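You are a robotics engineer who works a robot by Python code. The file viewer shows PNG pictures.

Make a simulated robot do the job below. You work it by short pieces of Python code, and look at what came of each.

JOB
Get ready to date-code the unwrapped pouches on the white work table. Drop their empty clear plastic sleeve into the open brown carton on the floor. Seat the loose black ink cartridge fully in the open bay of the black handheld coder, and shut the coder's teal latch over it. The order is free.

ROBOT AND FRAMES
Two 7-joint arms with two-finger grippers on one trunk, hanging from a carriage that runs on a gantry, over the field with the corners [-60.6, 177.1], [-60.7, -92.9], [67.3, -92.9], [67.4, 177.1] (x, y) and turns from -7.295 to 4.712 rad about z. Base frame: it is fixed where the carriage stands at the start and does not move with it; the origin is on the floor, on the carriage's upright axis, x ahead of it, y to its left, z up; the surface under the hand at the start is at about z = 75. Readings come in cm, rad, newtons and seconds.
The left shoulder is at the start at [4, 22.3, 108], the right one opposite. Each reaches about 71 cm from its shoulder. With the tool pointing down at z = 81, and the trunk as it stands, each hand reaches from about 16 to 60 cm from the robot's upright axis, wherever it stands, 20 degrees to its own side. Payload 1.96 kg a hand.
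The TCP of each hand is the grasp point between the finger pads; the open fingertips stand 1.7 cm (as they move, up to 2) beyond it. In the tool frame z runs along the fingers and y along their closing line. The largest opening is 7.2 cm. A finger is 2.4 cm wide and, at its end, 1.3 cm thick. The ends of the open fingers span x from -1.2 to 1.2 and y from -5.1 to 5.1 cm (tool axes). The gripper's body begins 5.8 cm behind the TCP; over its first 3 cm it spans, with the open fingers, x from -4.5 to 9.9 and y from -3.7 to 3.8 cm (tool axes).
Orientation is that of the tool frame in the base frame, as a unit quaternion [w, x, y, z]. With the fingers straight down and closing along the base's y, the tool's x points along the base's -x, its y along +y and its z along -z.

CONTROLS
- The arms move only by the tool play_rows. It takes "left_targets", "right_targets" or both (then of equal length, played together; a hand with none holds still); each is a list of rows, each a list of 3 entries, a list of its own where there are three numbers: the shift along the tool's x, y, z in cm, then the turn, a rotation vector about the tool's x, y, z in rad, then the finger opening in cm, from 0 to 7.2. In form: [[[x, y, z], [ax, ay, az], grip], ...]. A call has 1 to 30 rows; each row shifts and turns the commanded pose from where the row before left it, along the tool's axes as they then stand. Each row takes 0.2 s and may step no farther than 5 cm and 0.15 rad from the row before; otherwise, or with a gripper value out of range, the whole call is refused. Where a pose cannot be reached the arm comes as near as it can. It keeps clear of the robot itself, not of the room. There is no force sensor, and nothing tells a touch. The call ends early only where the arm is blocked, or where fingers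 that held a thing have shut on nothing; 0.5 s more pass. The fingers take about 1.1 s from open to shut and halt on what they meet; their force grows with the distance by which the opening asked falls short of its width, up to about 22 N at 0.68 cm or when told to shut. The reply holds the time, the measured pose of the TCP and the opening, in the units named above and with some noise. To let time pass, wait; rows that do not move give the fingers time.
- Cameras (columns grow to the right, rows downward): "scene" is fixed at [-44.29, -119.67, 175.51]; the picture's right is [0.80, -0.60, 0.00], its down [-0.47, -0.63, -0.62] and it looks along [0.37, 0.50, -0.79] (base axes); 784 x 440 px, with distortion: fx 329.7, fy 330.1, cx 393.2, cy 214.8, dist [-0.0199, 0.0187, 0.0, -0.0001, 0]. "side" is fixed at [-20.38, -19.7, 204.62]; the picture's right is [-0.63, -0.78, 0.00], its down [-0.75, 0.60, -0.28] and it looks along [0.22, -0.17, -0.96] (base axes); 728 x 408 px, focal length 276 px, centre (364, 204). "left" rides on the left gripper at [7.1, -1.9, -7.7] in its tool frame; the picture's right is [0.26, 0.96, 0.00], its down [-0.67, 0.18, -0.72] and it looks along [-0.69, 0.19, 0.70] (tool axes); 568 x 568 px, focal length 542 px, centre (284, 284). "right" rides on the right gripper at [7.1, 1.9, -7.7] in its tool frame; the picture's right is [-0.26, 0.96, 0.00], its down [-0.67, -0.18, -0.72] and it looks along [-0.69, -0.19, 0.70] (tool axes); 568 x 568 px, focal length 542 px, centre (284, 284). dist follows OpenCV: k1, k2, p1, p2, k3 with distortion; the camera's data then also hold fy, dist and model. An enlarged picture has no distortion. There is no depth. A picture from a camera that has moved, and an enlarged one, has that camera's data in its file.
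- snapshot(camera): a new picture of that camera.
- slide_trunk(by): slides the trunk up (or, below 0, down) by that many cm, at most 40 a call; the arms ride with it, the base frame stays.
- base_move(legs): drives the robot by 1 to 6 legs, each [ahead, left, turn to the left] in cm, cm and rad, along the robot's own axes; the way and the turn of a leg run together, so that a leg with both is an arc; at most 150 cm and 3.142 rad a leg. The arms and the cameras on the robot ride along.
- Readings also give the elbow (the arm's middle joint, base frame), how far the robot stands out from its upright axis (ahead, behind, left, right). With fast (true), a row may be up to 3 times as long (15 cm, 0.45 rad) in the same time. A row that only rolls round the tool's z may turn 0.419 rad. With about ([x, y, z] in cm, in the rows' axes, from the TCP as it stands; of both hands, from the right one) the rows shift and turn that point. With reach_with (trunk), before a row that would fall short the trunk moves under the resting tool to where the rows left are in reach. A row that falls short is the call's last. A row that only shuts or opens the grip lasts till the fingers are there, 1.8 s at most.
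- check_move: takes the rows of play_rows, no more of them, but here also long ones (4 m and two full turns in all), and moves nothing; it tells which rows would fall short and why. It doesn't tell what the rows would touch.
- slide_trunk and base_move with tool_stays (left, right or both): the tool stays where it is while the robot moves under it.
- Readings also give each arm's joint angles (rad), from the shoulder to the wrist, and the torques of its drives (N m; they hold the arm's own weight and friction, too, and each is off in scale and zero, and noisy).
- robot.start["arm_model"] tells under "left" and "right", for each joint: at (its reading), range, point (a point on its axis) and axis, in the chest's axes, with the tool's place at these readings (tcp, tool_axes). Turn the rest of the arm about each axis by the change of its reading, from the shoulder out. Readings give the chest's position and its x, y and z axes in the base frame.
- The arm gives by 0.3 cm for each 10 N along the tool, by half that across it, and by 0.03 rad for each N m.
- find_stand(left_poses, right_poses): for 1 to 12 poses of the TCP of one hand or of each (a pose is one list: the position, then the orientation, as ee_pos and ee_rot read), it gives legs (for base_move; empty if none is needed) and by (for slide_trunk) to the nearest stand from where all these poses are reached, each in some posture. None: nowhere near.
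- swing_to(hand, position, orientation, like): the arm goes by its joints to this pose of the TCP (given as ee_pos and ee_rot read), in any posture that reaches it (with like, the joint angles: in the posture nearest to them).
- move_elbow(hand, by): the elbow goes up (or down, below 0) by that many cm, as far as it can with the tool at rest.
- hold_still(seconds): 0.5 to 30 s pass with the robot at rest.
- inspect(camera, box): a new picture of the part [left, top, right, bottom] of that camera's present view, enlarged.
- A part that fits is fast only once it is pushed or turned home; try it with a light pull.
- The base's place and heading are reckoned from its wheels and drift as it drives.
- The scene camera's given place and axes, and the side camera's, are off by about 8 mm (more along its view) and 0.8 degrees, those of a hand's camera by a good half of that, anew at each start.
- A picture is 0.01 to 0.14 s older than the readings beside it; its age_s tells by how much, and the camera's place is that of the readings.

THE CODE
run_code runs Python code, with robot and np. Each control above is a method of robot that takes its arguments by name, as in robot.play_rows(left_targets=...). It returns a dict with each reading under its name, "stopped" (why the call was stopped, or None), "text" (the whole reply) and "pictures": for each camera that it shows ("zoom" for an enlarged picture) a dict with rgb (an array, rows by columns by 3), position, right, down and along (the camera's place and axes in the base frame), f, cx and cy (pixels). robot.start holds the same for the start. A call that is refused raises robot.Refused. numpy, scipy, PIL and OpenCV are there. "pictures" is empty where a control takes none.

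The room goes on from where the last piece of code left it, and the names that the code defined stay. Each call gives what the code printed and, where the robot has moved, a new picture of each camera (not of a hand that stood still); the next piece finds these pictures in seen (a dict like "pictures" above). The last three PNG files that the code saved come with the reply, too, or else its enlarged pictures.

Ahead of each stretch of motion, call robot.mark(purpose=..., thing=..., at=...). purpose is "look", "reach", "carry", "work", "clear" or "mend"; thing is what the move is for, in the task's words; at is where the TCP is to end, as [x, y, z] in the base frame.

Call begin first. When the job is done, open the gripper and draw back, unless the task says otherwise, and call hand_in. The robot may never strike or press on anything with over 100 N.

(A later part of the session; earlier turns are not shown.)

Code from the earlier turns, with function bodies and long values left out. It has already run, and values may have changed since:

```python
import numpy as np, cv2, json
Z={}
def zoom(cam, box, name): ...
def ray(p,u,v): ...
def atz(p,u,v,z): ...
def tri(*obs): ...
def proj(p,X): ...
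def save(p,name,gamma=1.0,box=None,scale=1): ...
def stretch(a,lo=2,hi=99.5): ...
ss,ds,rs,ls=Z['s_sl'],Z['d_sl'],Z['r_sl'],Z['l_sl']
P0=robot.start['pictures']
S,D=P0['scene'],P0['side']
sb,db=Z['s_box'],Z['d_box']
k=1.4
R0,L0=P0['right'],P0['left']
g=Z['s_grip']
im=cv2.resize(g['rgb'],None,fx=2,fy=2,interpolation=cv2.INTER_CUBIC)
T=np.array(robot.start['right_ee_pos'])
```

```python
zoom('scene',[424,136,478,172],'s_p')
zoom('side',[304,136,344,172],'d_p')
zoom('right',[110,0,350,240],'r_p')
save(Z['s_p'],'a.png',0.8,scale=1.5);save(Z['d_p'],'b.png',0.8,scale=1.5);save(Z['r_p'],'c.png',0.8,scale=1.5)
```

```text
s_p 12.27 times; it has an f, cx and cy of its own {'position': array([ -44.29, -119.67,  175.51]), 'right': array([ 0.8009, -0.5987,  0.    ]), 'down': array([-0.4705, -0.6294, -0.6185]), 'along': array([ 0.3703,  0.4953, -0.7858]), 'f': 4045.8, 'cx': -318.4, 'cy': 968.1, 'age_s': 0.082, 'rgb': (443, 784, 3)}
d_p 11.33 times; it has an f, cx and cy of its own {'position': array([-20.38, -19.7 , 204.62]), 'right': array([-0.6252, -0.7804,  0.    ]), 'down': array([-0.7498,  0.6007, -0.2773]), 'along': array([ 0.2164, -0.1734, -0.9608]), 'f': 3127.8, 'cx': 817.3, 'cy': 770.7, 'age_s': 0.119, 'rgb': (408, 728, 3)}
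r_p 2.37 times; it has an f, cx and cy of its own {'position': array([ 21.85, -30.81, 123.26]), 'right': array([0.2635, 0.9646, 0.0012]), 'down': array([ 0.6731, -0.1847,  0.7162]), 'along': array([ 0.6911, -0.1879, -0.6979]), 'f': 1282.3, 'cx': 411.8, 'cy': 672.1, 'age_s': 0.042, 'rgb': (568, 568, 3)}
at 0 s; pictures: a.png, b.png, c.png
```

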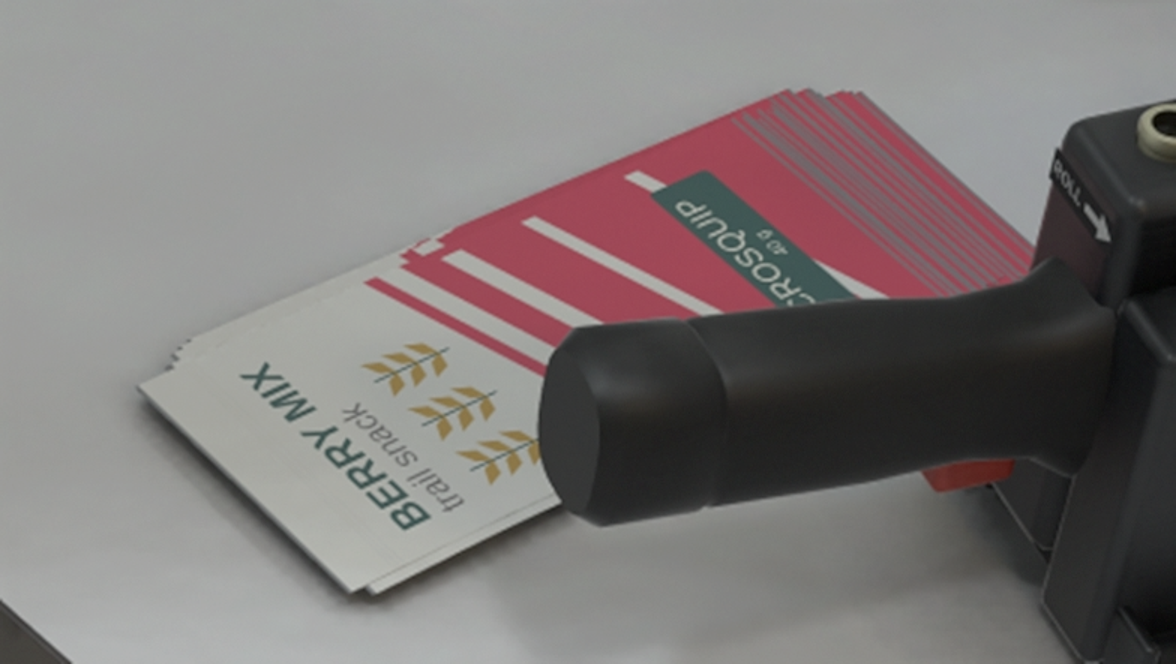

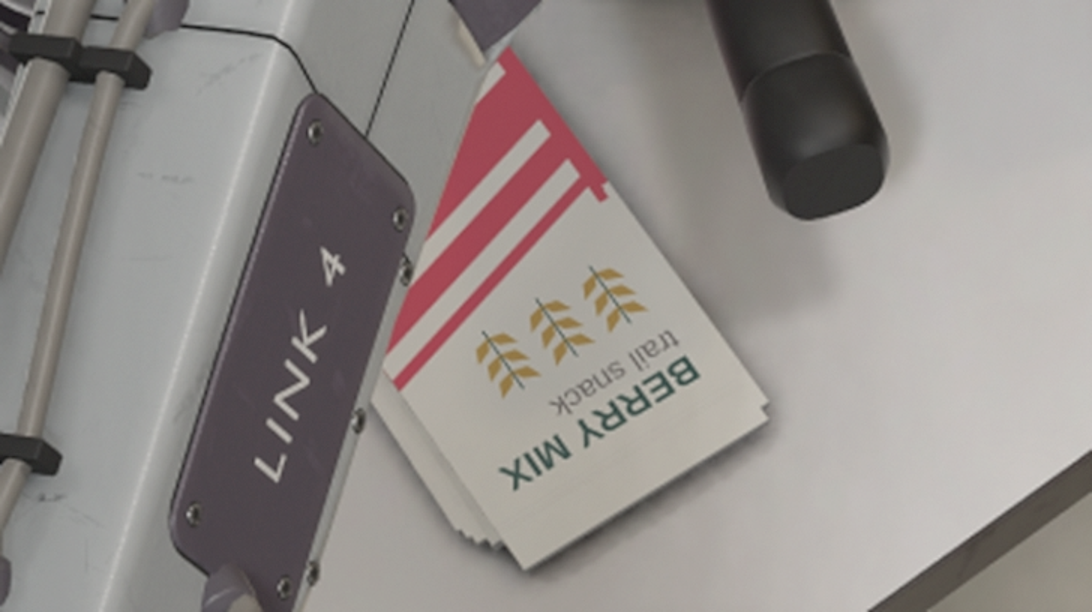

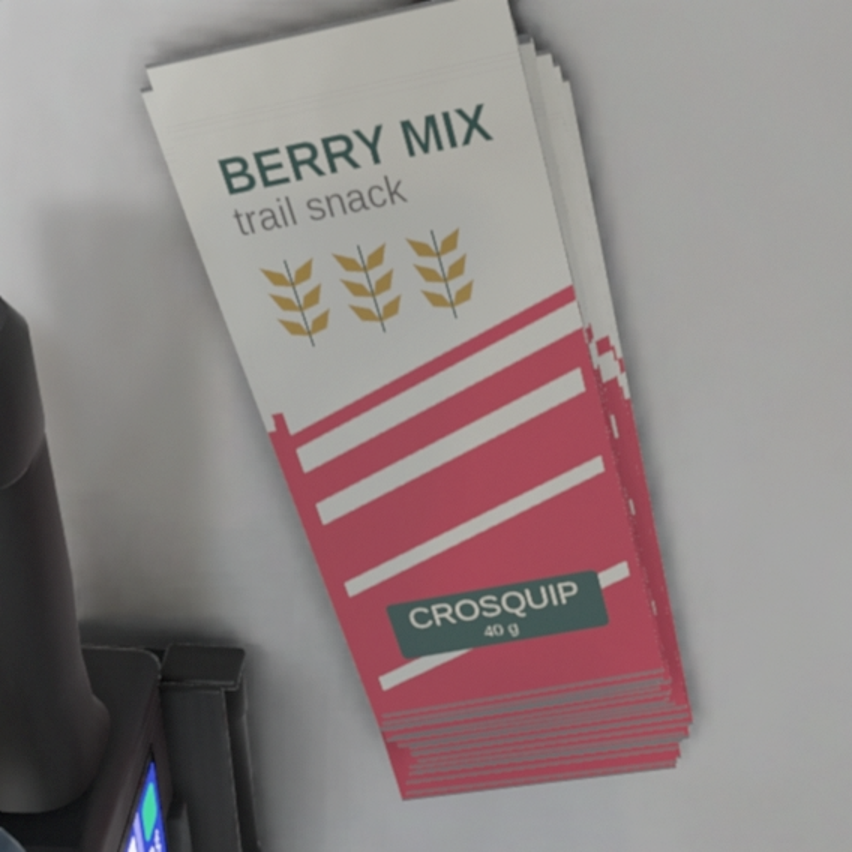

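```python
zoom('scene',[376,84,430,116],'s_k')
zoom('side',[214,160,254,200],'d_k')
zoom('left',[160,110,380,330],'l_k')
save(Z['s_k'],'a.png',0.8,scale=1.5);save(Z['d_k'],'b.png',0.8,scale=1.5);save(Z['l_k'],'c.png',0.8,scale=1.5)
```

```text
s_k 13.79 times; it has an f, cx and cy of its own {'position': array([ -44.29, -119.67,  175.51]), 'right': array([ 0.8009, -0.5987,  0.    ]), 'down': array([-0.4705, -0.6294, -0.6185]), 'along': array([ 0.3703,  0.4953, -0.7858]), 'f': 4546.3, 'cx': 256.5, 'cy': 1806.7, 'age_s': 0.082, 'rgb': (443, 784, 3)}
d_k 10.20 times; it has an f, cx and cy of its own {'position': array([-20.38, -19.7 , 204.62]), 'right': array([-0.6252, -0.7804,  0.    ]), 'down': array([-0.7498,  0.6007, -0.2773]), 'along': array([ 0.2164, -0.1734, -0.9608]), 'f': 2815.1, 'cx': 1690.0, 'cy': 448.8, 'age_s': 0.119, 'rgb': (408, 728, 3)}
l_k 2.58 times; it has an f, cx and cy of its own {'position': array([ 18.12,  -5.64, 118.89]), 'right': array([-0.262 ,  0.9651, -0.0011]), 'down': array([0.6731, 0.1834, 0.7164]), 'along': array([ 0.6916,  0.1869, -0.6976]), 'f': 1398.9, 'cx': 320.1, 'cy': 449.2, 'age_s': 0.024, 'rgb': (568, 568, 3)}
at 0 s; pictures: a.png, b.png, c.png
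```

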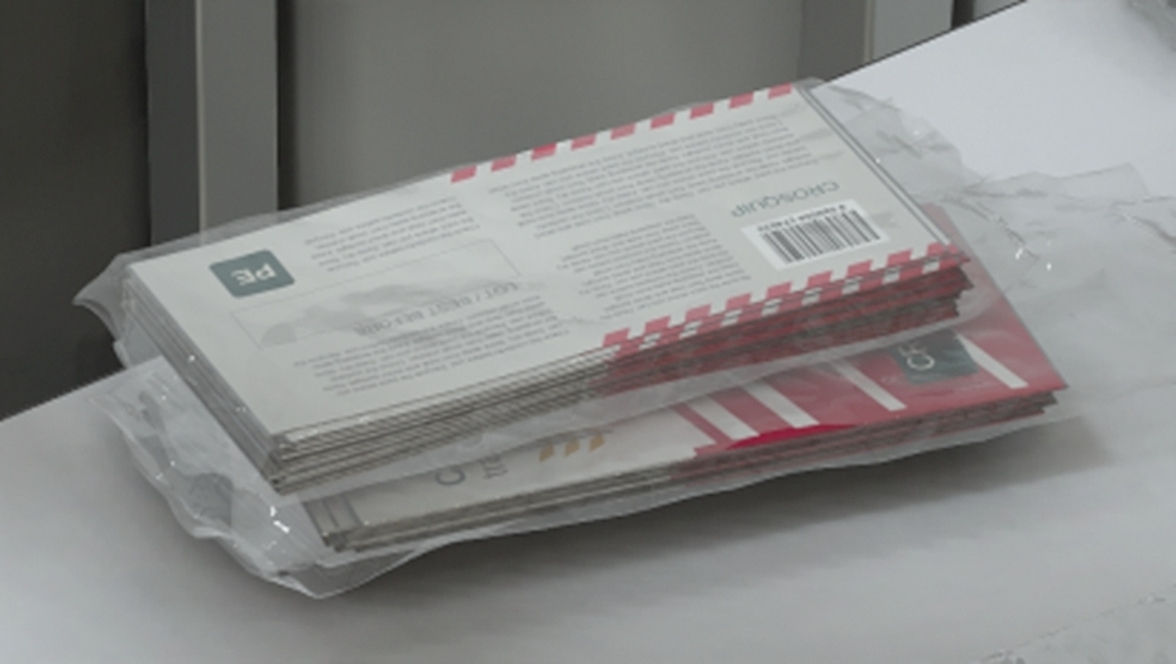

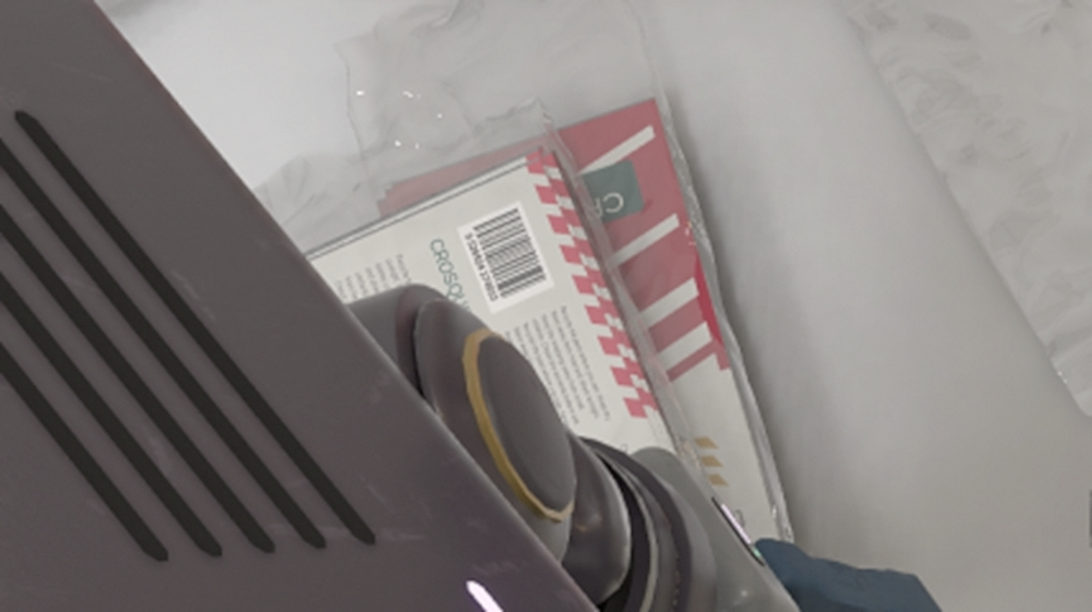

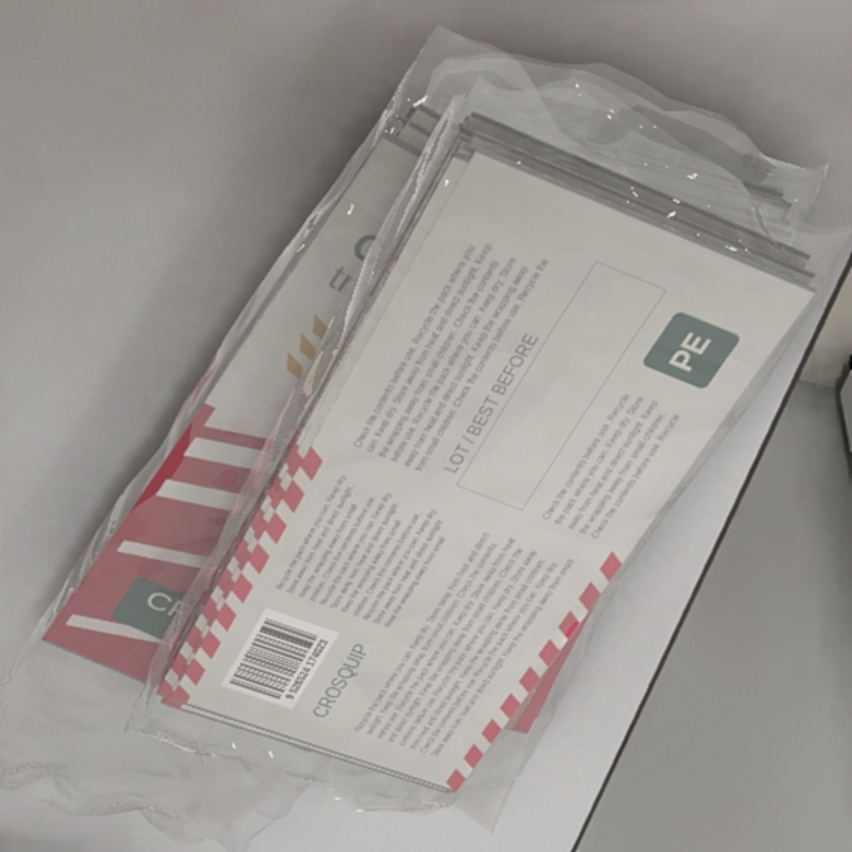

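```python
zoom('scene',[506,102,560,138],'s_m')
zoom('side',[272,55,317,100],'d_m')
zoom('right',[160,340,310,490],'r_m')
save(Z['s_m'],'a.png',0.8,scale=1.5);save(Z['d_m'],'b.png',0.8,scale=1.5);save(Z['r_m'],'c.png',0.8,scale=1.5)
```

```text
s_m 12.22 times; it has an f, cx and cy of its own {'position': array([ -44.29, -119.67,  175.51]), 'right': array([ 0.8009, -0.5987,  0.    ]), 'down': array([-0.4705, -0.6294, -0.6185]), 'along': array([ 0.3703,  0.4953, -0.7858]), 'f': 4027.3, 'cx': -1323.0, 'cy': 1382.7, 'age_s': 0.082, 'rgb': (443, 784, 3)}
d_m 9.07 times; it has an f, cx and cy of its own {'position': array([-20.38, -19.7 , 204.62]), 'right': array([-0.6252, -0.7804,  0.    ]), 'down': array([-0.7498,  0.6007, -0.2773]), 'along': array([ 0.2164, -0.1734, -0.9608]), 'f': 2502.3, 'cx': 994.1, 'cy': 1350.9, 'age_s': 0.119, 'rgb': (408, 728, 3)}
r_m 3.79 times; it has an f, cx and cy of its own {'position': array([ 21.85, -30.81, 123.26]), 'right': array([0.2635, 0.9646, 0.0012]), 'down': array([ 0.6731, -0.1847,  0.7162]), 'along': array([ 0.6911, -0.1879, -0.6979]), 'f': 2051.7, 'cx': 469.5, 'cy': -212.1, 'age_s': 0.042, 'rgb': (568, 568, 3)}
at 0 s; pictures: a.png, b.png, c.png
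```

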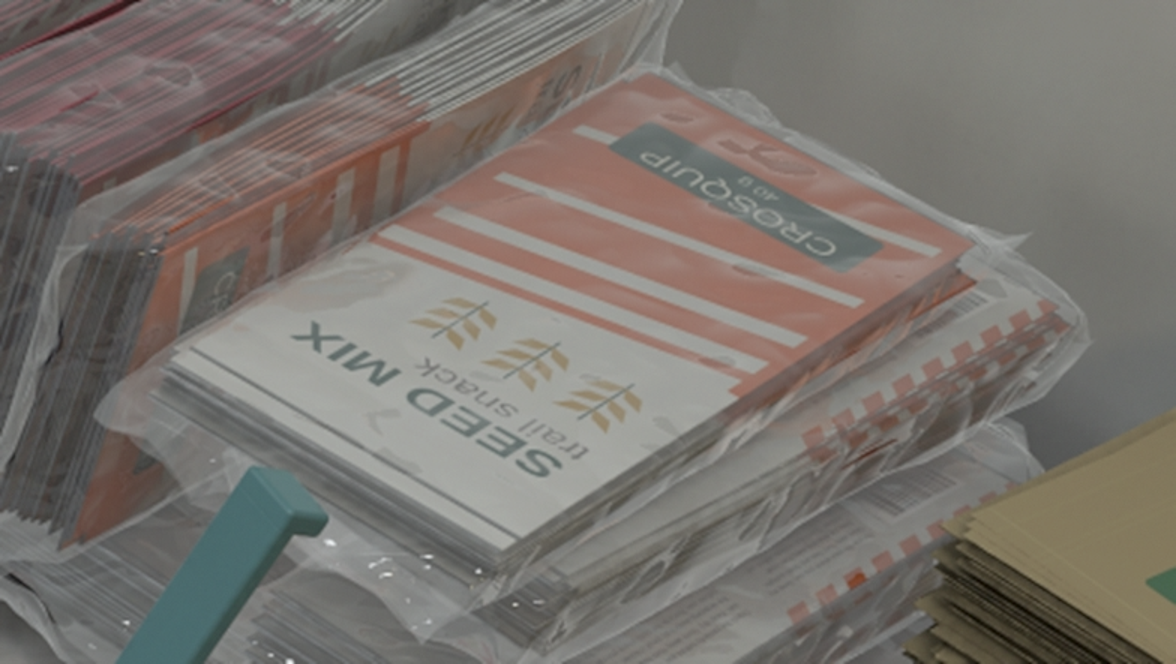

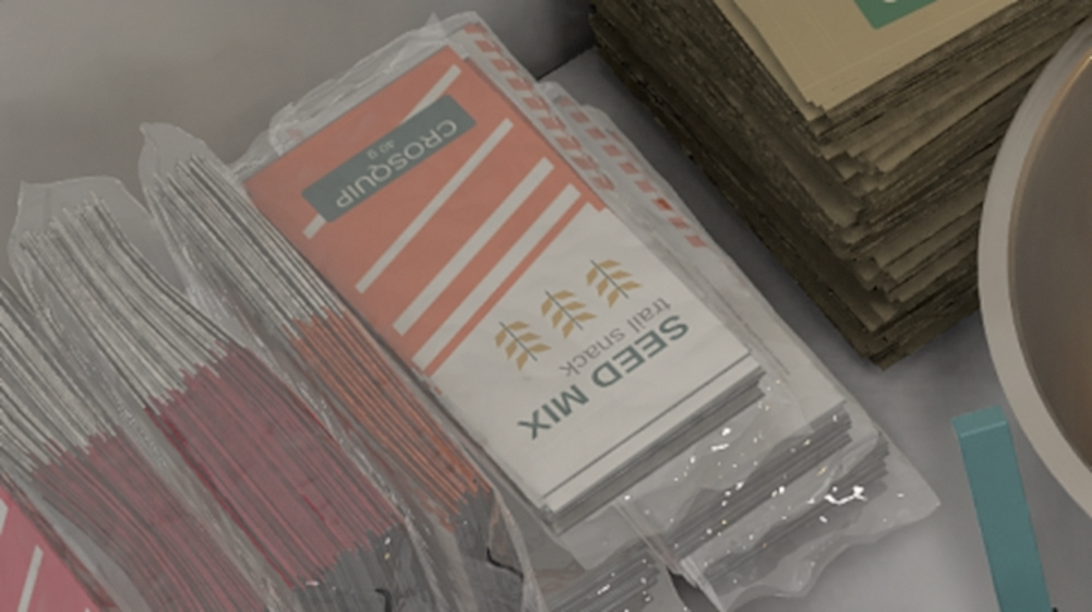

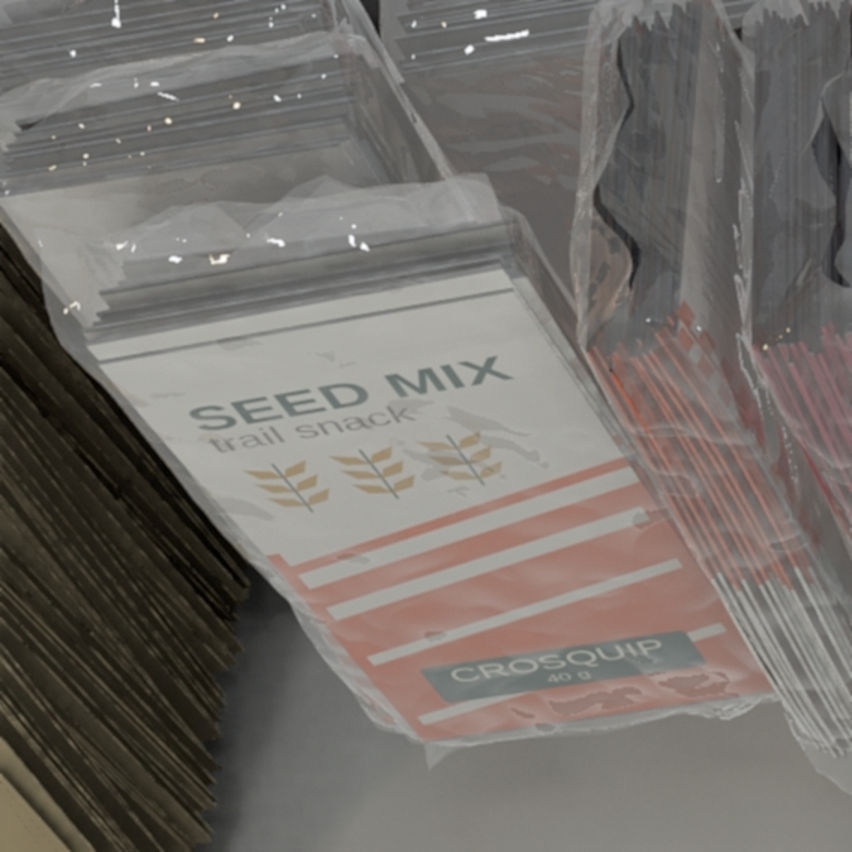

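```python
from scipy.spatial.transform import Rotation as Rot
from scipy.optimize import least_squares
OBS=[]
def ob(n,key,u,v,k=1.0,sig=1.2): OBS.append((n,key,u/k,v/k,sig))
k=1.5
for n,l in {
 'pc1':[('s_p',351,592),('d_p',768,418),('r_p',146,69)],
 'pc2':[('s_p',138,386),('d_p',525,569)],
 'pX':[('s_p',260,377),('d_p',517,475),('r_p',473,124)],
 'pw':[('s_p',448,348),('d_p',485,330),('r_p',457,318)],
 'pw2':[('s_p',496,392),('d_p',538,298),('r_p',386,332)],
 'pr':[('s_p',364,282),('d_p',399,391),('r_p',572,285)],
 'ps':[('s_p',624,177),('r_p',626,561)],
 'PE':[('s_k',252,273),('l_k',691,350)],
 'bc':[('s_k',779,270),('d_k',553,286),('l_k',266,609)],
 'kc':[('s_k',1068,387),('d_k',655,98),('l_k',43,639)],
 'ks':[('s_k',896,408),('d_k',676,219),('l_k',120,547)],
 'kr':[('s_k',463,175),('l_k',610,563)],
 'mX':[('s_m',319,338),('d_m',535,426),('r_m',487,370)],
 'ms1':[('s_m',858,303),('d_m',510,122),('r_m',371,660)],
 'ms2':[('s_m',498,176),('d_m',359,289),('r_m',679,563)],
 'ms3':[('s_m',936,254),('d_m',458,69),('r_m',421,720)],
 }.items():
    for key,u,v in l: ob(n,key,u,v,k)
for n,l in {'red':[('s_coder',345,159),('d_coder',329,154)],'ring':[('s_coder',293,168),('d_coder',342,187)],'blk':[('s_coder',398,140),('d_coder',316,116)],
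 'c1':[('s_cart',331,133),('d_coder',592,264)],'c2':[('s_cart',367,166),('d_coder',609,251)],'c3':[('s_cart',499,89),('d_coder',563,199)],'c4':[('s_cart',459,57),('d_coder',545,211)],
 'cb1':[('s_cart',265,361),('d_coder',589,331)],'cb2':[('s_cart',303,391),('d_coder',605,321)]}.items():
    for key,u,v in l: ob(n,key,u,v,1,1.5)
for n,l in {'f1':[('s_box',972,172),('d_box',383,-90)],'f2':[('s_box',227,240),('d_box',521,531)],'f3':[('s_box',495,47),('d_box',323,343)],'f4':[('s_box',730,351),('d_box',545,65)],'f5':[('s_box',230,278),('d_box',553,510)]}.items():
    if n=='f1': continue
    for key,u,v in l: ob(n,key,u,v,1.4,1.2)
CAL={c:np.zeros(6) for c in 'sdrl'}
def corr(p,c6):
    Rm=np.array([p['right'],p['down'],p['along']]).T
    U,_,Vt=np.linalg.svd(Rm);Rm=U@Vt
    R2=Rm@Rot.from_rotvec(c6[3:]).as_matrix()
    q=dict(p);q['position']=np.array(p['position'])+Rm@c6[:3];q['right'],q['down'],q['along']=R2.T
    return q
VIEW={}
def vid(key): return key[0]+str(tuple(np.round(Z[key]['position'],0)))
def C(key):
    c=CAL[key[0]]+VIEW.get(vid(key),0)
    return corr(Z[key],c)
EXTRA=[lambda P:[(P['cb1'][2]-75)/0.3,(P['cb2'][2]-P['cb1'][2])/0.05]]
def BA(verbose=True):
    global PT
    names=sorted({o[0] for o in OBS})
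    names=[n for n in names if sum(o[0]==n for o in OBS)>1]
    obs=[o for o in OBS if o[0] in names]
    views=sorted({vid(o[1]) for o in obs if o[1][0] in 'rl'})
    X0=[tri(*[(Z[o[1]],o[2],o[3]) for o in obs if o[0]==n])[0] for n in names]
    nv=len(views)
    x0=np.concatenate([np.zeros(24+6*nv),np.ravel(X0)])
    keys=sorted({o[1] for o in obs})
    def f(x):
        cal={c:x[6*i:6*i+6] for i,c in enumerate('sdrl')}
        vw={v:x[24+6*i:30+6*i] for i,v in enumerate(views)}
        P={n:x[24+6*nv+3*i:27+6*nv+3*i] for i,n in enumerate(names)}
        cams={k:corr(Z[k],cal[k[0]]+vw.get(vid(k),0)) for k in keys}
        r=[]
        for n,k,u,v,s in obs: r+=list((proj(cams[k],P[n])-[u,v])/s)
        for c in 'sd': r+=list(cal[c]/[.5,.5,.8,.009,.009,.009])
        for c in 'rl': r+=list(cal[c]/[.27,.27,.4,.005,.005,.005])
        for v in views: r+=list(vw[v]/[.05,.05,.05,.0015,.0015,.0015])
        for e in EXTRA: r+=list(e(P))
        for e in EXTRAC: r+=list(e(cal))
        return np.array(r)
    s=least_squares(f,x0,loss='soft_l1',f_scale=2.0)
    x=s.x
    cov=np.linalg.inv(s.jac.T@s.jac);sd=np.sqrt(np.diag(cov))
    for i,c in enumerate('sdrl'):
        CAL[c]=x[6*i:6*i+6]
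        if verbose: print(c,CAL[c].round(4),sd[6*i:6*i+6].round(4))
    for i,v in enumerate(views): VIEW[v]=x[24+6*i:30+6*i]
    PT={n:x[24+6*nv+3*i:27+6*nv+3*i] for i,n in enumerate(names)}
    r=f(x)
    if verbose:
        for i,n in enumerate(names):
            print(n,PT[n].round(2),sd[24+6*nv+3*i:27+6*nv+3*i].round(2),[round(float(np.hypot(*r[2*j:2*j+2])),1) for j,o in enumerate(obs) if o[0]==n])
EXTRAC=[]
np.set_printoptions(suppress=True,linewidth=160)
BA()
g=C('s_grip')
im=cv2.resize(g['rgb'],None,fx=2,fy=2,interpolation=cv2.INTER_CUBIC)
for T in (np.array(robot.start['right_ee_pos']),np.array(robot.start['left_ee_pos'])):
 for dx in(-1.2,1.2):
  for dy in(-5.1,-3.8,3.8,5.1):
    u=proj(g,T+[dx,dy,-1.7 if abs(dy)<4 else -1.3])*2; cv2.circle(im,(int(u[0]),int(u[1])),3,(255,0,0),-1)
save(im,'c.png',0.7,box=(0,100,1100,886),scale=1.2)
```

```text
s [-0.0205 -0.1265 -0.3291  0.0076 -0.0003 -0.0073] [0.4041 0.4082 0.5893 0.0033 0.0032 0.0035]
d [ 0.1596  0.2003  0.1793 -0.     -0.0023 -0.0068] [0.4318 0.3676 0.4963 0.0035 0.0034 0.003 ]
r [-0.1619 -0.1743  0.6251  0.0063 -0.0052 -0.0015] [0.2417 0.2335 0.2932 0.0041 0.0044 0.0036]
l [ 0.1392  0.1914 -0.0645 -0.0033  0.0011  0.0024] [0.25   0.2555 0.3305 0.0045 0.0044 0.0043]
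PE [45.64  7.09 79.81] [0.44 0.34 0.48] [0.1, 0.1]
bc [56.29 -0.84 79.98] [0.43 0.31 0.4 ] [0.2, 0.7, 0.4]
blk [ 56.66 -56.65  88.32] [0.41 0.32 0.3 ] [0.2, 0.3]
c1 [ 34.55 -66.46  85.82] [0.37 0.33 0.28] [0.5, 1.3]
c2 [ 34.47 -68.13  85.8 ] [0.37 0.33 0.27] [0.0, 0.1]
c3 [ 40.28 -68.18  85.79] [0.38 0.33 0.28] [0.1, 0.2]
c4 [ 40.33 -66.43  85.78] [0.38 0.33 0.28] [0.0, 0.1]
cb1 [ 34.53 -66.42  75.14] [0.38 0.35 0.26] [0.2, 0.5]
cb2 [ 34.57 -68.11  75.14] [0.38 0.35 0.26] [0.3, 0.7]
f2 [-90.02 -35.09  45.54] [0.59 0.53 0.68] [0.0, 0.0]
f3 [-61.11 -30.48  45.43] [0.5  0.47 0.65] [0.4, 0.4]
f4 [-54.21 -74.37  45.88] [0.51 0.5  0.6 ] [0.1, 0.2]
f5 [-90.52 -39.46  46.09] [0.6  0.53 0.68] [0.1, 0.2]
kc [61.37 -6.4  77.62] [0.44 0.31 0.4 ] [0.5, 0.7, 0.6]
kr [52.4   7.26 80.03] [0.47 0.34 0.47] [0.4, 0.4]
ks [57.11 -4.79 77.83] [0.43 0.3  0.4 ] [0.8, 0.6, 0.4]
mX [ 77.6  -51.5   85.82] [0.47 0.33 0.3 ] [0.5, 0.9, 0.1]
ms1 [ 89.61 -58.54  85.85] [0.52 0.36 0.33] [0.5, 0.1, 0.6]
ms2 [ 86.68 -49.67  85.91] [0.5  0.34 0.32] [1.0, 0.3, 0.8]
ms3 [ 92.95 -58.38  85.85] [0.53 0.37 0.33] [0.1, 0.2, 0.0]
pX [ 38.18 -39.22  75.89] [0.36 0.29 0.3 ] [0.1, 0.5, 0.4]
pc1 [ 35.04 -46.19  75.76] [0.36 0.3  0.29] [0.3, 0.8, 0.3]
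pc2 [ 35.62 -37.62  75.79] [0.36 0.29 0.3 ] [0.0, 0.1]
pr [ 42.57 -38.06  75.89] [0.37 0.29 0.31] [0.2, 0.7, 0.6]
ps [ 50.64 -38.88  75.84] [0.4  0.3  0.32] [0.0, 0.0]
pw [ 42.6  -41.17  75.91] [0.37 0.29 0.3 ] [0.0, 0.8, 0.6]
pw2 [ 42.49 -43.05  75.88] [0.37 0.29 0.3 ] [0.1, 0.8, 0.6]
red [ 53.65 -55.61  87.73] [0.41 0.32 0.29] [0.3, 0.4]
ring [ 50.49 -54.58  87.94] [0.4  0.31 0.29] [0.5, 0.8]
at 0 s; pictures: c.png
```

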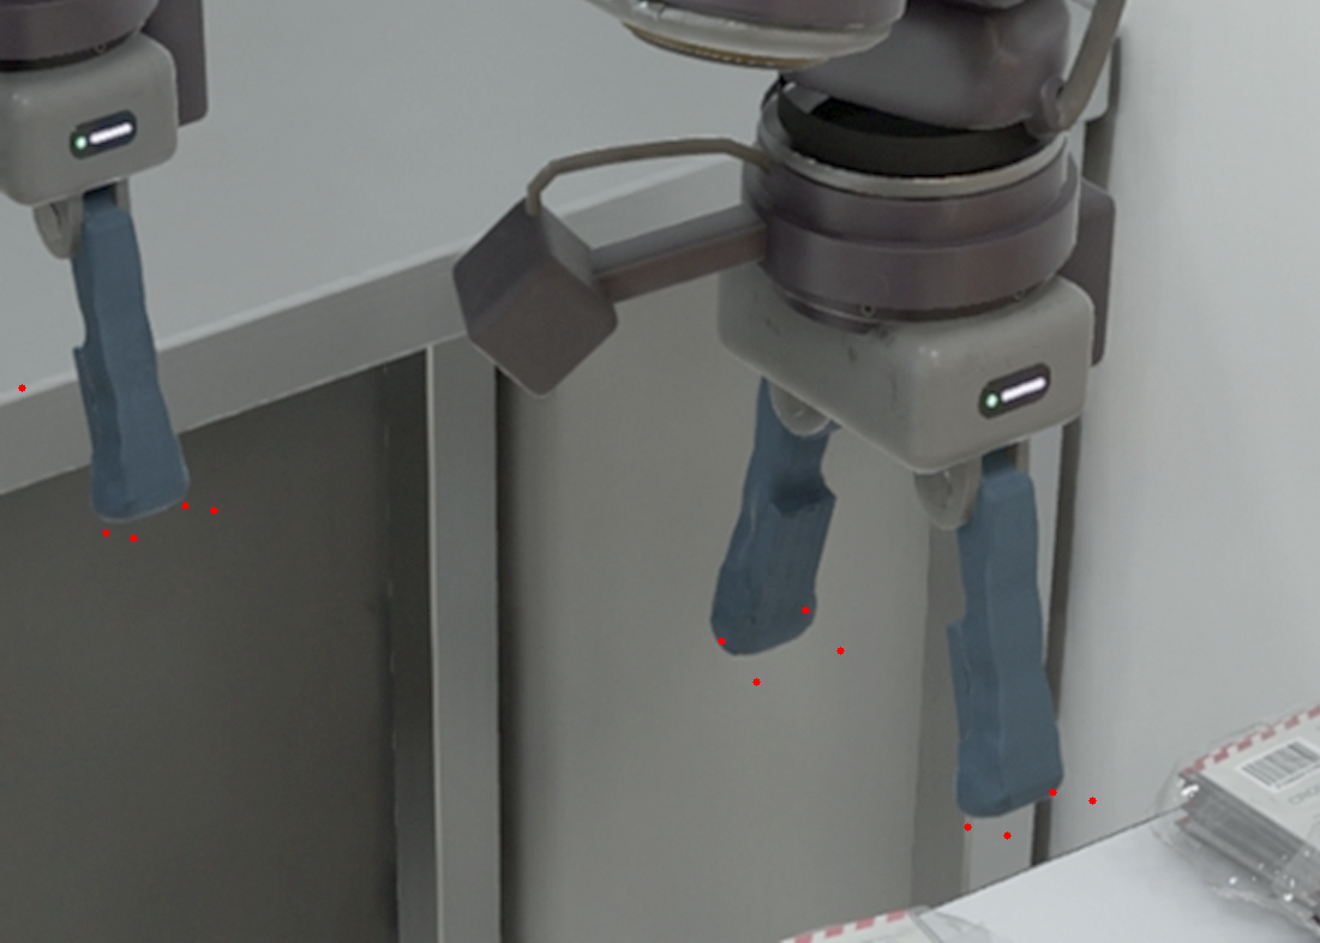

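```python
sC,dC=C('s_coder'),C('d_coder2')
yaw=np.radians(-18.5)
def loc(X,O,yaw):
    d=np.array(X)-O;c,s=np.cos(yaw),np.sin(yaw);return np.array([c*d[0]+s*d[1],-s*d[0]+c*d[1],d[2]])
pts={'ltip+':((727,55),(217,57)),'ltip-':((768,92),(280,37)),'tab-':((797,98),(272,15)),'lbase+':((540,329),(283,335)),'lbase-':((567,364),(346,320)),
'hb+':((516,357),(288,365)),'hb-':((553,401),(362,347)),'catch+':((261,398),(389,573)),'catch-':((277,421),(422,565)),'nb_near-':((203,512),(478,657)),'nb_bay-':((316,490),(449,567)),
'body n-':((173,378),(378,637)),'body n+':((115,310),(270,668)),'body f-':((555,298),(258,313)),'body f+':((503,226),(148,343)),'wall f':((545,476),(377,392))}
for n,(a,b) in pts.items():
    X,e=tri((sC,200+a[0]/2.2,30+a[1]/2.2),(dC,200+b[0]/2.2,b[1]/2.2))
    print(n,X,e,loc(X,[52.8,-58.5,0],yaw).round(2))
ssC,dsC,rsC,lsC=C('s_sl'),C('d_sl'),C('r_sl'),C('l_sl')
print('A',tri((ssC,153/1.4,326/1.4),(dsC,513/1.4,539/1.4),(lsC,476/1.2,190/1.2)))
print('B',tri((ssC,420/1.4,550/1.4),(rsC,325/1.2,122/1.2)))
print('C',tri((ssC,997/1.4,318/1.4),(dsC,540/1.4,52/1.4),(rsC,310/1.2,645/1.2)))
print('D',tri((ssC,748/1.4,100/1.4),(dsC,299/1.4,180/1.4)))
Z['s0']=S;Z['d0']=D
print('chair',tri((C('s0'),426,264),(C('d0'),412,180)),tri((C('s0'),544,329),(C('d0'),478,110)))
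print('jug',atz(C('d0'),402,98,88),'bowl',tri((C('s1'),500,250),(C('d1'),335,70)))
def Q(yaw=0,pitch=0,roll=0):
    R=Rot.from_euler('z',yaw)*Rot.from_euler('y',pitch)*Rot.from_euler('x',roll)*Rot.from_quat([0,1,0,0])
    return R
def wxyz(R):
    q=R.as_quat();return [float(q[3]),float(q[0]),float(q[1]),float(q[2])]
def pose(p,R): return [float(a) for a in p]+wxyz(R)
r=robot.find_stand(left_poses=[pose([52,-18,77],Q(0))],right_poses=[pose([37.4,-67.3,85],Q(0)),pose([37.4,-67.3,101],Q(0)),pose([52.8,-58.5,101],Q(yaw)),pose([52.8,-58.5,87],Q(yaw)),pose([64,-62.5,96],Q(yaw))])
print(r)
```

```text
ltip+ [ 60.73 -60.43  94.6 ] [0.0, 0.0] [ 8.13  0.69 94.6 ]
ltip- [ 60.19 -62.09  94.7 ] [0.05, 0.05] [ 8.15 -1.06 94.7 ]
tab- [ 61.07 -62.44  94.37] [0.01, 0.01] [ 9.09 -1.11 94.37]
lbase+ [ 58.12 -59.45  86.62] [0.0, 0.0] [ 5.35  0.79 86.62]
lbase- [ 57.25 -61.01  86.93] [0.02, 0.02] [ 5.02 -0.97 86.93]
hb+ [ 57.8  -59.26  85.76] [0.03, 0.03] [ 4.98  0.87 85.76]
hb- [ 56.9  -61.17  85.99] [0.03, 0.03] [ 4.74 -1.23 85.99]
catch+ [ 50.13 -57.2   86.77] [0.01, 0.01] [-2.94  0.39 86.77]
catch- [ 49.79 -58.06  86.77] [0.0, 0.0] [-2.99 -0.54 86.77]
nb_near- [ 47.61 -58.13  84.92] [0.0, 0.0] [-5.04 -1.3  84.92]
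nb_bay- [ 50.47 -59.25  84.92] [0.08, 0.08] [-1.97 -1.45 84.92]
body n- [ 48.45 -55.63  87.21] [0.03, 0.03] [-5.04  1.34 87.21]
body n+ [ 49.44 -52.76  87.1 ] [0.13, 0.13] [-5.01  4.38 87.1 ]
body f- [ 58.8  -59.17  87.11] [0.01, 0.01] [ 5.9   1.27 87.11]
body f+ [ 60.03 -56.28  86.99] [0.05, 0.05] [ 6.15  4.4  86.99]
wall f [ 57.09 -61.5   83.58] [0.09, 0.09] [ 5.02 -1.48 83.58]
A (array([ 44.38, -11.35,  75.67]), [0.0, 0.01, 0.0])
B (array([ 43.71, -23.27,  75.65]), [0.34, 0.34])
C (array([ 63.32, -25.07,  75.93]), [0.04, 0.11, 0.14])
D (array([ 64.64, -13.12,  75.82]), [0.04, 0.04])
chair (array([  6.01, -74.45,  61.8 ]), [0.14, 0.14]) (array([  10.59, -118.89,   81.56]), [0.19, 0.19])
jug [ 36.91674585 -88.97967983  88.        ] bowl (array([ 59.4 , -66.75,  80.88]), [2.52, 2.52])
{'stopped': None, 'text': 'legs: [[22.5, -22.5, 0.0]]\nby: 0.0', 'legs': [[22.5, -22.5, 0.0]], 'by': 0.0, 'pictures': {}}
at 0 s; pictures: scene, side
```

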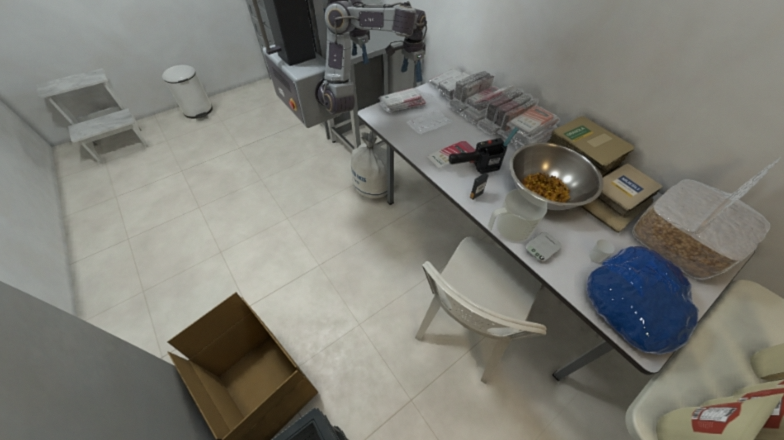

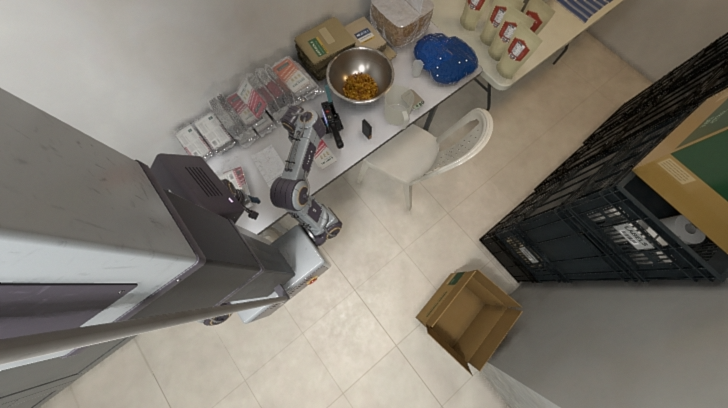

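```python
AM=robot.start['arm_model']
def fk(hand,q):
    m=AM[hand];R=np.eye(3);t=np.zeros(3);P=[];A=[]
    for i in range(7):
        a=np.array(m['axis'][i]);a/=np.linalg.norm(a);p=np.array(m['point'][i])
        P.append(R@p+t);A.append(R@a)
        Ri=Rot.from_rotvec(a*(q[i]-m['at'][i])).as_matrix()
        t=R@(p-Ri@p)+t;R=R@Ri
    return R@np.array(m['tcp'])+t,R@np.array(m['tool_axes']).T,np.array(P),np.array(A)
def ik(hand,p,R,q0):
    rg=np.array(AM[hand]['range'])
    def f(q):
        t,Rm,_,_=fk(hand,q)
        return np.r_[t-p,30*Rot.from_matrix(Rm@R.as_matrix().T).as_rotvec(),0.1*(q-q0),0.1*(q-rg.mean(1))/(rg[:,1]-rg[:,0])*2]
    s=least_squares(f,np.clip(q0,rg[:,0]+1e-3,rg[:,1]-1e-3),bounds=(rg[:,0],rg[:,1]))
    return s.x,np.linalg.norm(s.fun[:6])
for base in ([15,-25],[13,-32],[20,-22]):
    print(base);ch=np.array(base+[108.1]);q=np.array(AM['right']['at'])
    for p,R in [([37.4,-67.3,93],Q(0)),([37.4,-67.3,85.5],Q(0)),([37.4,-67.3,101],Q(0)),([54.2,-59,101],Q(yaw)),([54.2,-59,87],Q(yaw)),([64,-62.5,95],Q(yaw))]:
        q,e=ik('right',np.array(p)-ch,R,q);print(' R',p,q.round(2),round(e,2),(fk('right',q)[2][3]+ch).round(0))
    q=np.array(AM['left']['at'])
    for p,R in [([52,-18,90],Q(0)),([52,-18,77],Q(0)),([47,-18,77],Q(-1.6))]:
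        q,e=ik('left',np.array(p)-ch,R,q);print(' L',p,q.round(2),round(e,2),(fk('left',q)[2][3]+ch).round(0))
r=robot.snapshot(camera='right');print(r['text'],r.keys())
for i in range(3):
    p=robot.snapshot(camera='right')['pictures']['right'];print(p['position'],p['along'])
```

```text
[15, -25]
 R [37.4, -67.3, 93] [ 2.48 -0.06 -1.2   2.27 -0.74 -0.51 -0.68] 0.0 [ 36. -48. 128.]
 R [37.4, -67.3, 85.5] [ 2.37  0.13 -0.99  2.25 -0.58 -0.26 -0.7 ] 0.0 [ 38. -53. 125.]
 R [37.4, -67.3, 101] [ 2.8  -0.13 -1.14  2.19 -0.56 -0.84 -0.68] 0.0 [ 29. -46. 132.]
 R [54.2, -59, 101] [ 2.71  0.02 -0.45  1.74 -0.3  -0.98  0.15] 0.0 [ 32. -49. 131.]
 R [54.2, -59, 87] [ 2.4   0.14 -0.33  1.81 -0.15 -0.59  0.07] 0.0 [ 38. -52. 125.]
 R [64, -62.5, 95] [ 2.28  0.24 -0.25  1.16 -0.09 -1.09  0.06] 0.0 [ 40. -54. 122.]
 L [52, -18, 90] [ 2.31  0.08  0.81  1.82  0.75 -0.57  0.11] 0.0 [ 40.  -3. 124.]
 L [52, -18, 77] [ 1.95 -0.01  0.68  1.69  0.65 -0.29  0.09] 0.0 [ 44.  -5. 116.]
 L [47, -18, 77] [ 2.09 -0.12  0.57  1.93  0.44 -0.19 -1.29] 0.0 [ 42.  -7. 119.]
[13, -32]
 R [37.4, -67.3, 93] [ 2.58 -0.26 -0.98  2.4  -0.69 -0.48 -0.49] 0.0 [ 32. -50. 129.]
 R [37.4, -67.3, 85.5] [ 2.44 -0.04 -0.75  2.39 -0.49 -0.2  -0.5 ] 0.0 [ 35. -55. 127.]
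 R [37.4, -67.3, 101] [ 2.97 -0.25 -0.84  2.32 -0.45 -0.84 -0.48] 0.0 [ 23. -50. 133.]
 R [54.2, -59, 101] [ 2.72 -0.02 -0.22  1.73 -0.19 -0.99  0.29] 0.0 [ 30. -54. 131.]
 R [54.2, -59, 87] [ 2.39  0.06 -0.12  1.79 -0.05 -0.6   0.22] 0.0 [ 37. -56. 125.]
 R [64, -62.5, 95] [ 2.25  0.13 -0.12  1.14 -0.01 -1.1   0.16] 0.0 [ 39. -58. 122.]
 L [52, -18, 90] [ 2.34  0.24  0.67  1.84  0.75 -0.56 -0.08] 0.0 [ 37.  -5. 124.]
 L [52, -18, 77] [ 1.97  0.17  0.59  1.71  0.63 -0.28 -0.09] 0.0 [ 42.  -7. 116.]
 L [47, -18, 77] [ 2.1   0.06  0.43  1.97  0.41 -0.17 -1.5 ] 0.0 [ 41.  -9. 119.]
[20, -22]
 R [37.4, -67.3, 93] [ 2.48  0.06 -1.38  2.29 -0.75 -0.5  -0.91] 0.0 [ 40. -49. 128.]
 R [37.4, -67.3, 85.5] [ 2.37  0.26 -1.17  2.28 -0.62 -0.24 -0.92] 0.0 [ 42. -53. 125.]
 R [37.4, -67.3, 101] [ 2.74 -0.08 -1.4   2.21 -0.63 -0.83 -0.89] 0.0 [ 35. -45. 132.]
 R [54.2, -59, 101] [ 2.77 -0.04 -0.66  1.91 -0.43 -0.91  0.05] 0.0 [ 35. -45. 132.]
 R [54.2, -59, 87] [ 2.46  0.13 -0.51  1.98 -0.25 -0.49 -0.04] 0.0 [ 42. -49. 127.]
 R [64, -62.5, 95] [ 2.42  0.25 -0.41  1.41 -0.16 -0.97 -0.  ] 0.0 [ 42. -52. 125.]
 L [52, -18, 90] [ 2.34  0.05  0.94  1.97  0.75 -0.5   0.31] 0.0 [ 44.  -1. 125.]
 L [52, -18, 77] [ 1.96 -0.08  0.77  1.84  0.68 -0.19  0.27] 0.0 [ 49.  -4. 116.]
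 L [47, -18, 77] [ 2.08 -0.2   0.71  2.04  0.52 -0.1  -1.12] 0.0 [ 47.  -7. 119.]
taken dict_keys(['stopped', 'text', 'taken', 'pictures'])
[ 21.85 -30.81 123.26] [ 0.6911 -0.1879 -0.6979]
[ 21.85 -30.81 123.26] [ 0.6911 -0.1879 -0.6979]
[ 21.85 -30.81 123.26] [ 0.6911 -0.1879 -0.6979]
at 0 s; pictures: none, as the robot has not moved
```

```python
def show(r,hands=('right',)):
    print('t',r.get('time_s'),'stopped',r['stopped'],'base',r.get('robot x, y, heading'),'chest',r.get('chest position'))
    for h in hands:
        q=r[h+'_ee_rot'];R=Rot.from_quat([q[1],q[2],q[3],q[0]])
        e=(R*Rot.from_quat([0,1,0,0]).inv()).as_euler('ZYX',degrees=True)
        print(h,r[h+'_ee_pos'],'ypr',e.round(2),'w',r[h+'_gripper_width'],'q',r[h+'_joint angles'],'tau',r[h+'_joint torques'],'elbow',r[h+'_elbow'])
robot.mark(purpose='reach',thing='black ink cartridge',at=[37.4,-67.3,85.6])
r=robot.base_move(legs=[[15,-25,0]]);show(r,('right','left'));last=r
print(r['chest axes'])
```

```text
t 2.3 stopped None base [14.91, -24.78, -0.006] chest [14.94, -24.63, 108.02]
right [43.72, -57.56, 115.44] ypr [-0.34  0.    0.  ] w 7.18 q [2.96, -0.215, -0.944, 1.709, -1.325, -1.29, 0.38] tau [5.76, -1.45, -1.06, -3.61, -0.04, -0.05, 0.03] elbow [25.25, -43.68, 133.27]
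left [40.16, -28.44, 111.09] ypr [-0.34  0.    0.  ] w 7.21 q [2.817, -0.063, 1.267, 1.62, 0.967, -1.215, 0.318] tau [4.79, 7.03, 2.35, -6.46, -0.02, -0.03, 0.02] elbow [28.19, -6.89, 132.36]
[[1.0, -0.0063, 0.0001], [0.0063, 1.0, -0.0002], [-0.0001, 0.0002, 1.0]]
at 2 s; pictures: scene, right, left, side
```

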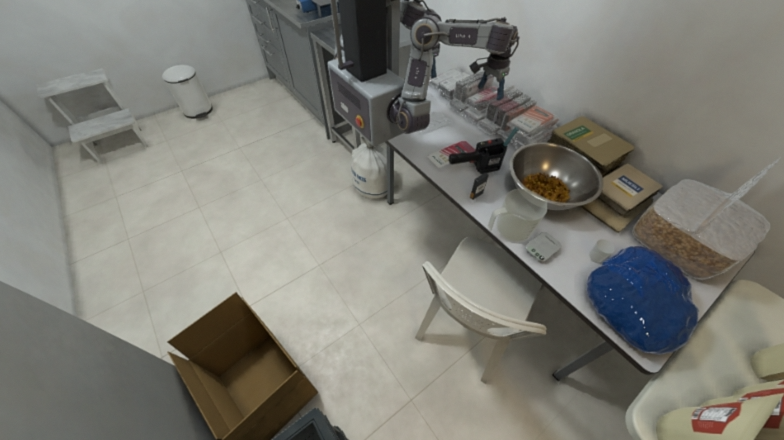

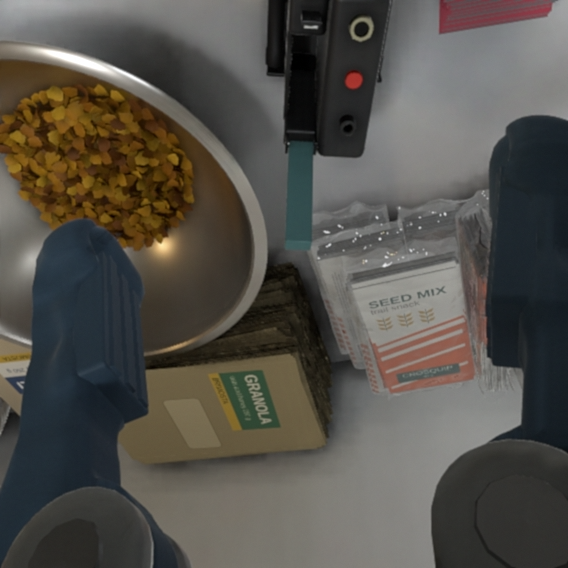

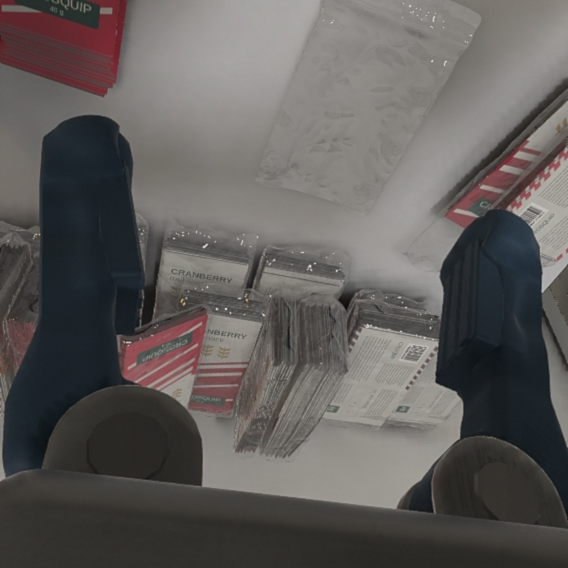

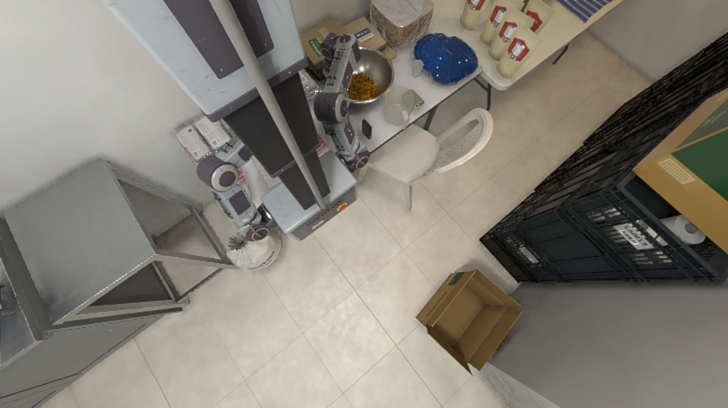

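```python
zoom('right',[245,0,415,170],'r2_c')
zoom('right',[330,245,490,405],'r2_m')
zoom('right',[250,0,350,100],'r2_bay')
zoom('right',[240,130,370,260],'r2_l')
zoom('left',[250,0,490,240],'l2_sl')
zoom('left',[428,100,568,240],'l2_k')
zoom('scene',[465,45,520,108],'s2_grip')
save(Z['r2_c'],'a.png',0.45,scale=2);save(Z['r2_m'],'b.png',0.8,scale=1.5);save(np.hstack([Z['l2_sl']['rgb'],Z['l2_k']['rgb']]),'c.png',0.9,scale=1.3)
```

```text
r2_c 3.34 times; it has an f, cx and cy of its own {'position': array([ 36.66, -55.54, 123.26]), 'right': array([0.2689, 0.9631, 0.0021]), 'down': array([ 0.6716, -0.189 ,  0.7164]), 'along': array([ 0.6905, -0.1912, -0.6978]), 'f': 1810.3, 'cx': 130.3, 'cy': 948.9, 'age_s': 0.031, 'rgb': (568, 568, 3)}
r2_m 3.55 times; it has an f, cx and cy of its own {'position': array([ 36.66, -55.54, 123.26]), 'right': array([0.2689, 0.9631, 0.0021]), 'down': array([ 0.6716, -0.189 ,  0.7164]), 'along': array([ 0.6905, -0.1912, -0.6978]), 'f': 1923.5, 'cx': -163.3, 'cy': 138.5, 'age_s': 0.031, 'rgb': (568, 568, 3)}
r2_bay 5.68 times; it has an f, cx and cy of its own {'position': array([ 36.66, -55.54, 123.26]), 'right': array([0.2689, 0.9631, 0.0021]), 'down': array([ 0.6716, -0.189 ,  0.7164]), 'along': array([ 0.6905, -0.1912, -0.6978]), 'f': 3077.6, 'cx': 193.1, 'cy': 1613.1, 'age_s': 0.031, 'rgb': (568, 568, 3)}
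r2_l 4.37 times; it has an f, cx and cy of its own {'position': array([ 36.66, -55.54, 123.26]), 'right': array([0.2689, 0.9631, 0.0021]), 'down': array([ 0.6716, -0.189 ,  0.7164]), 'along': array([ 0.6905, -0.1912, -0.6978]), 'f': 2367.4, 'cx': 192.2, 'cy': 672.9, 'age_s': 0.031, 'rgb': (568, 568, 3)}
l2_sl 2.37 times; it has an f, cx and cy of its own {'position': array([ 33.01, -30.37, 118.86]), 'right': array([-0.256 ,  0.9667, -0.0007]), 'down': array([0.6755, 0.1793, 0.7153]), 'along': array([ 0.6915,  0.1826, -0.6989]), 'f': 1282.3, 'cx': 80.5, 'cy': 672.1, 'age_s': 0.046, 'rgb': (568, 568, 3)}
l2_k 4.06 times; it has an f, cx and cy of its own {'position': array([ 33.01, -30.37, 118.86]), 'right': array([-0.256 ,  0.9667, -0.0007]), 'down': array([0.6755, 0.1793, 0.7153]), 'along': array([ 0.6915,  0.1826, -0.6989]), 'f': 2198.3, 'cx': -584.2, 'cy': 746.5, 'age_s': 0.046, 'rgb': (568, 568, 3)}
s2_grip 6.98 times; it has an f, cx and cy of its own {'position': array([ -44.29, -119.67,  175.51]), 'right': array([ 0.8009, -0.5987,  0.    ]), 'down': array([-0.4705, -0.6294, -0.6185]), 'along': array([ 0.3703,  0.4953, -0.7858]), 'f': 2299.9, 'cx': -303.8, 'cy': 1189.1, 'age_s': 0.105, 'rgb': (443, 784, 3)}
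at 2 s; pictures: a.png, b.png, c.png
```

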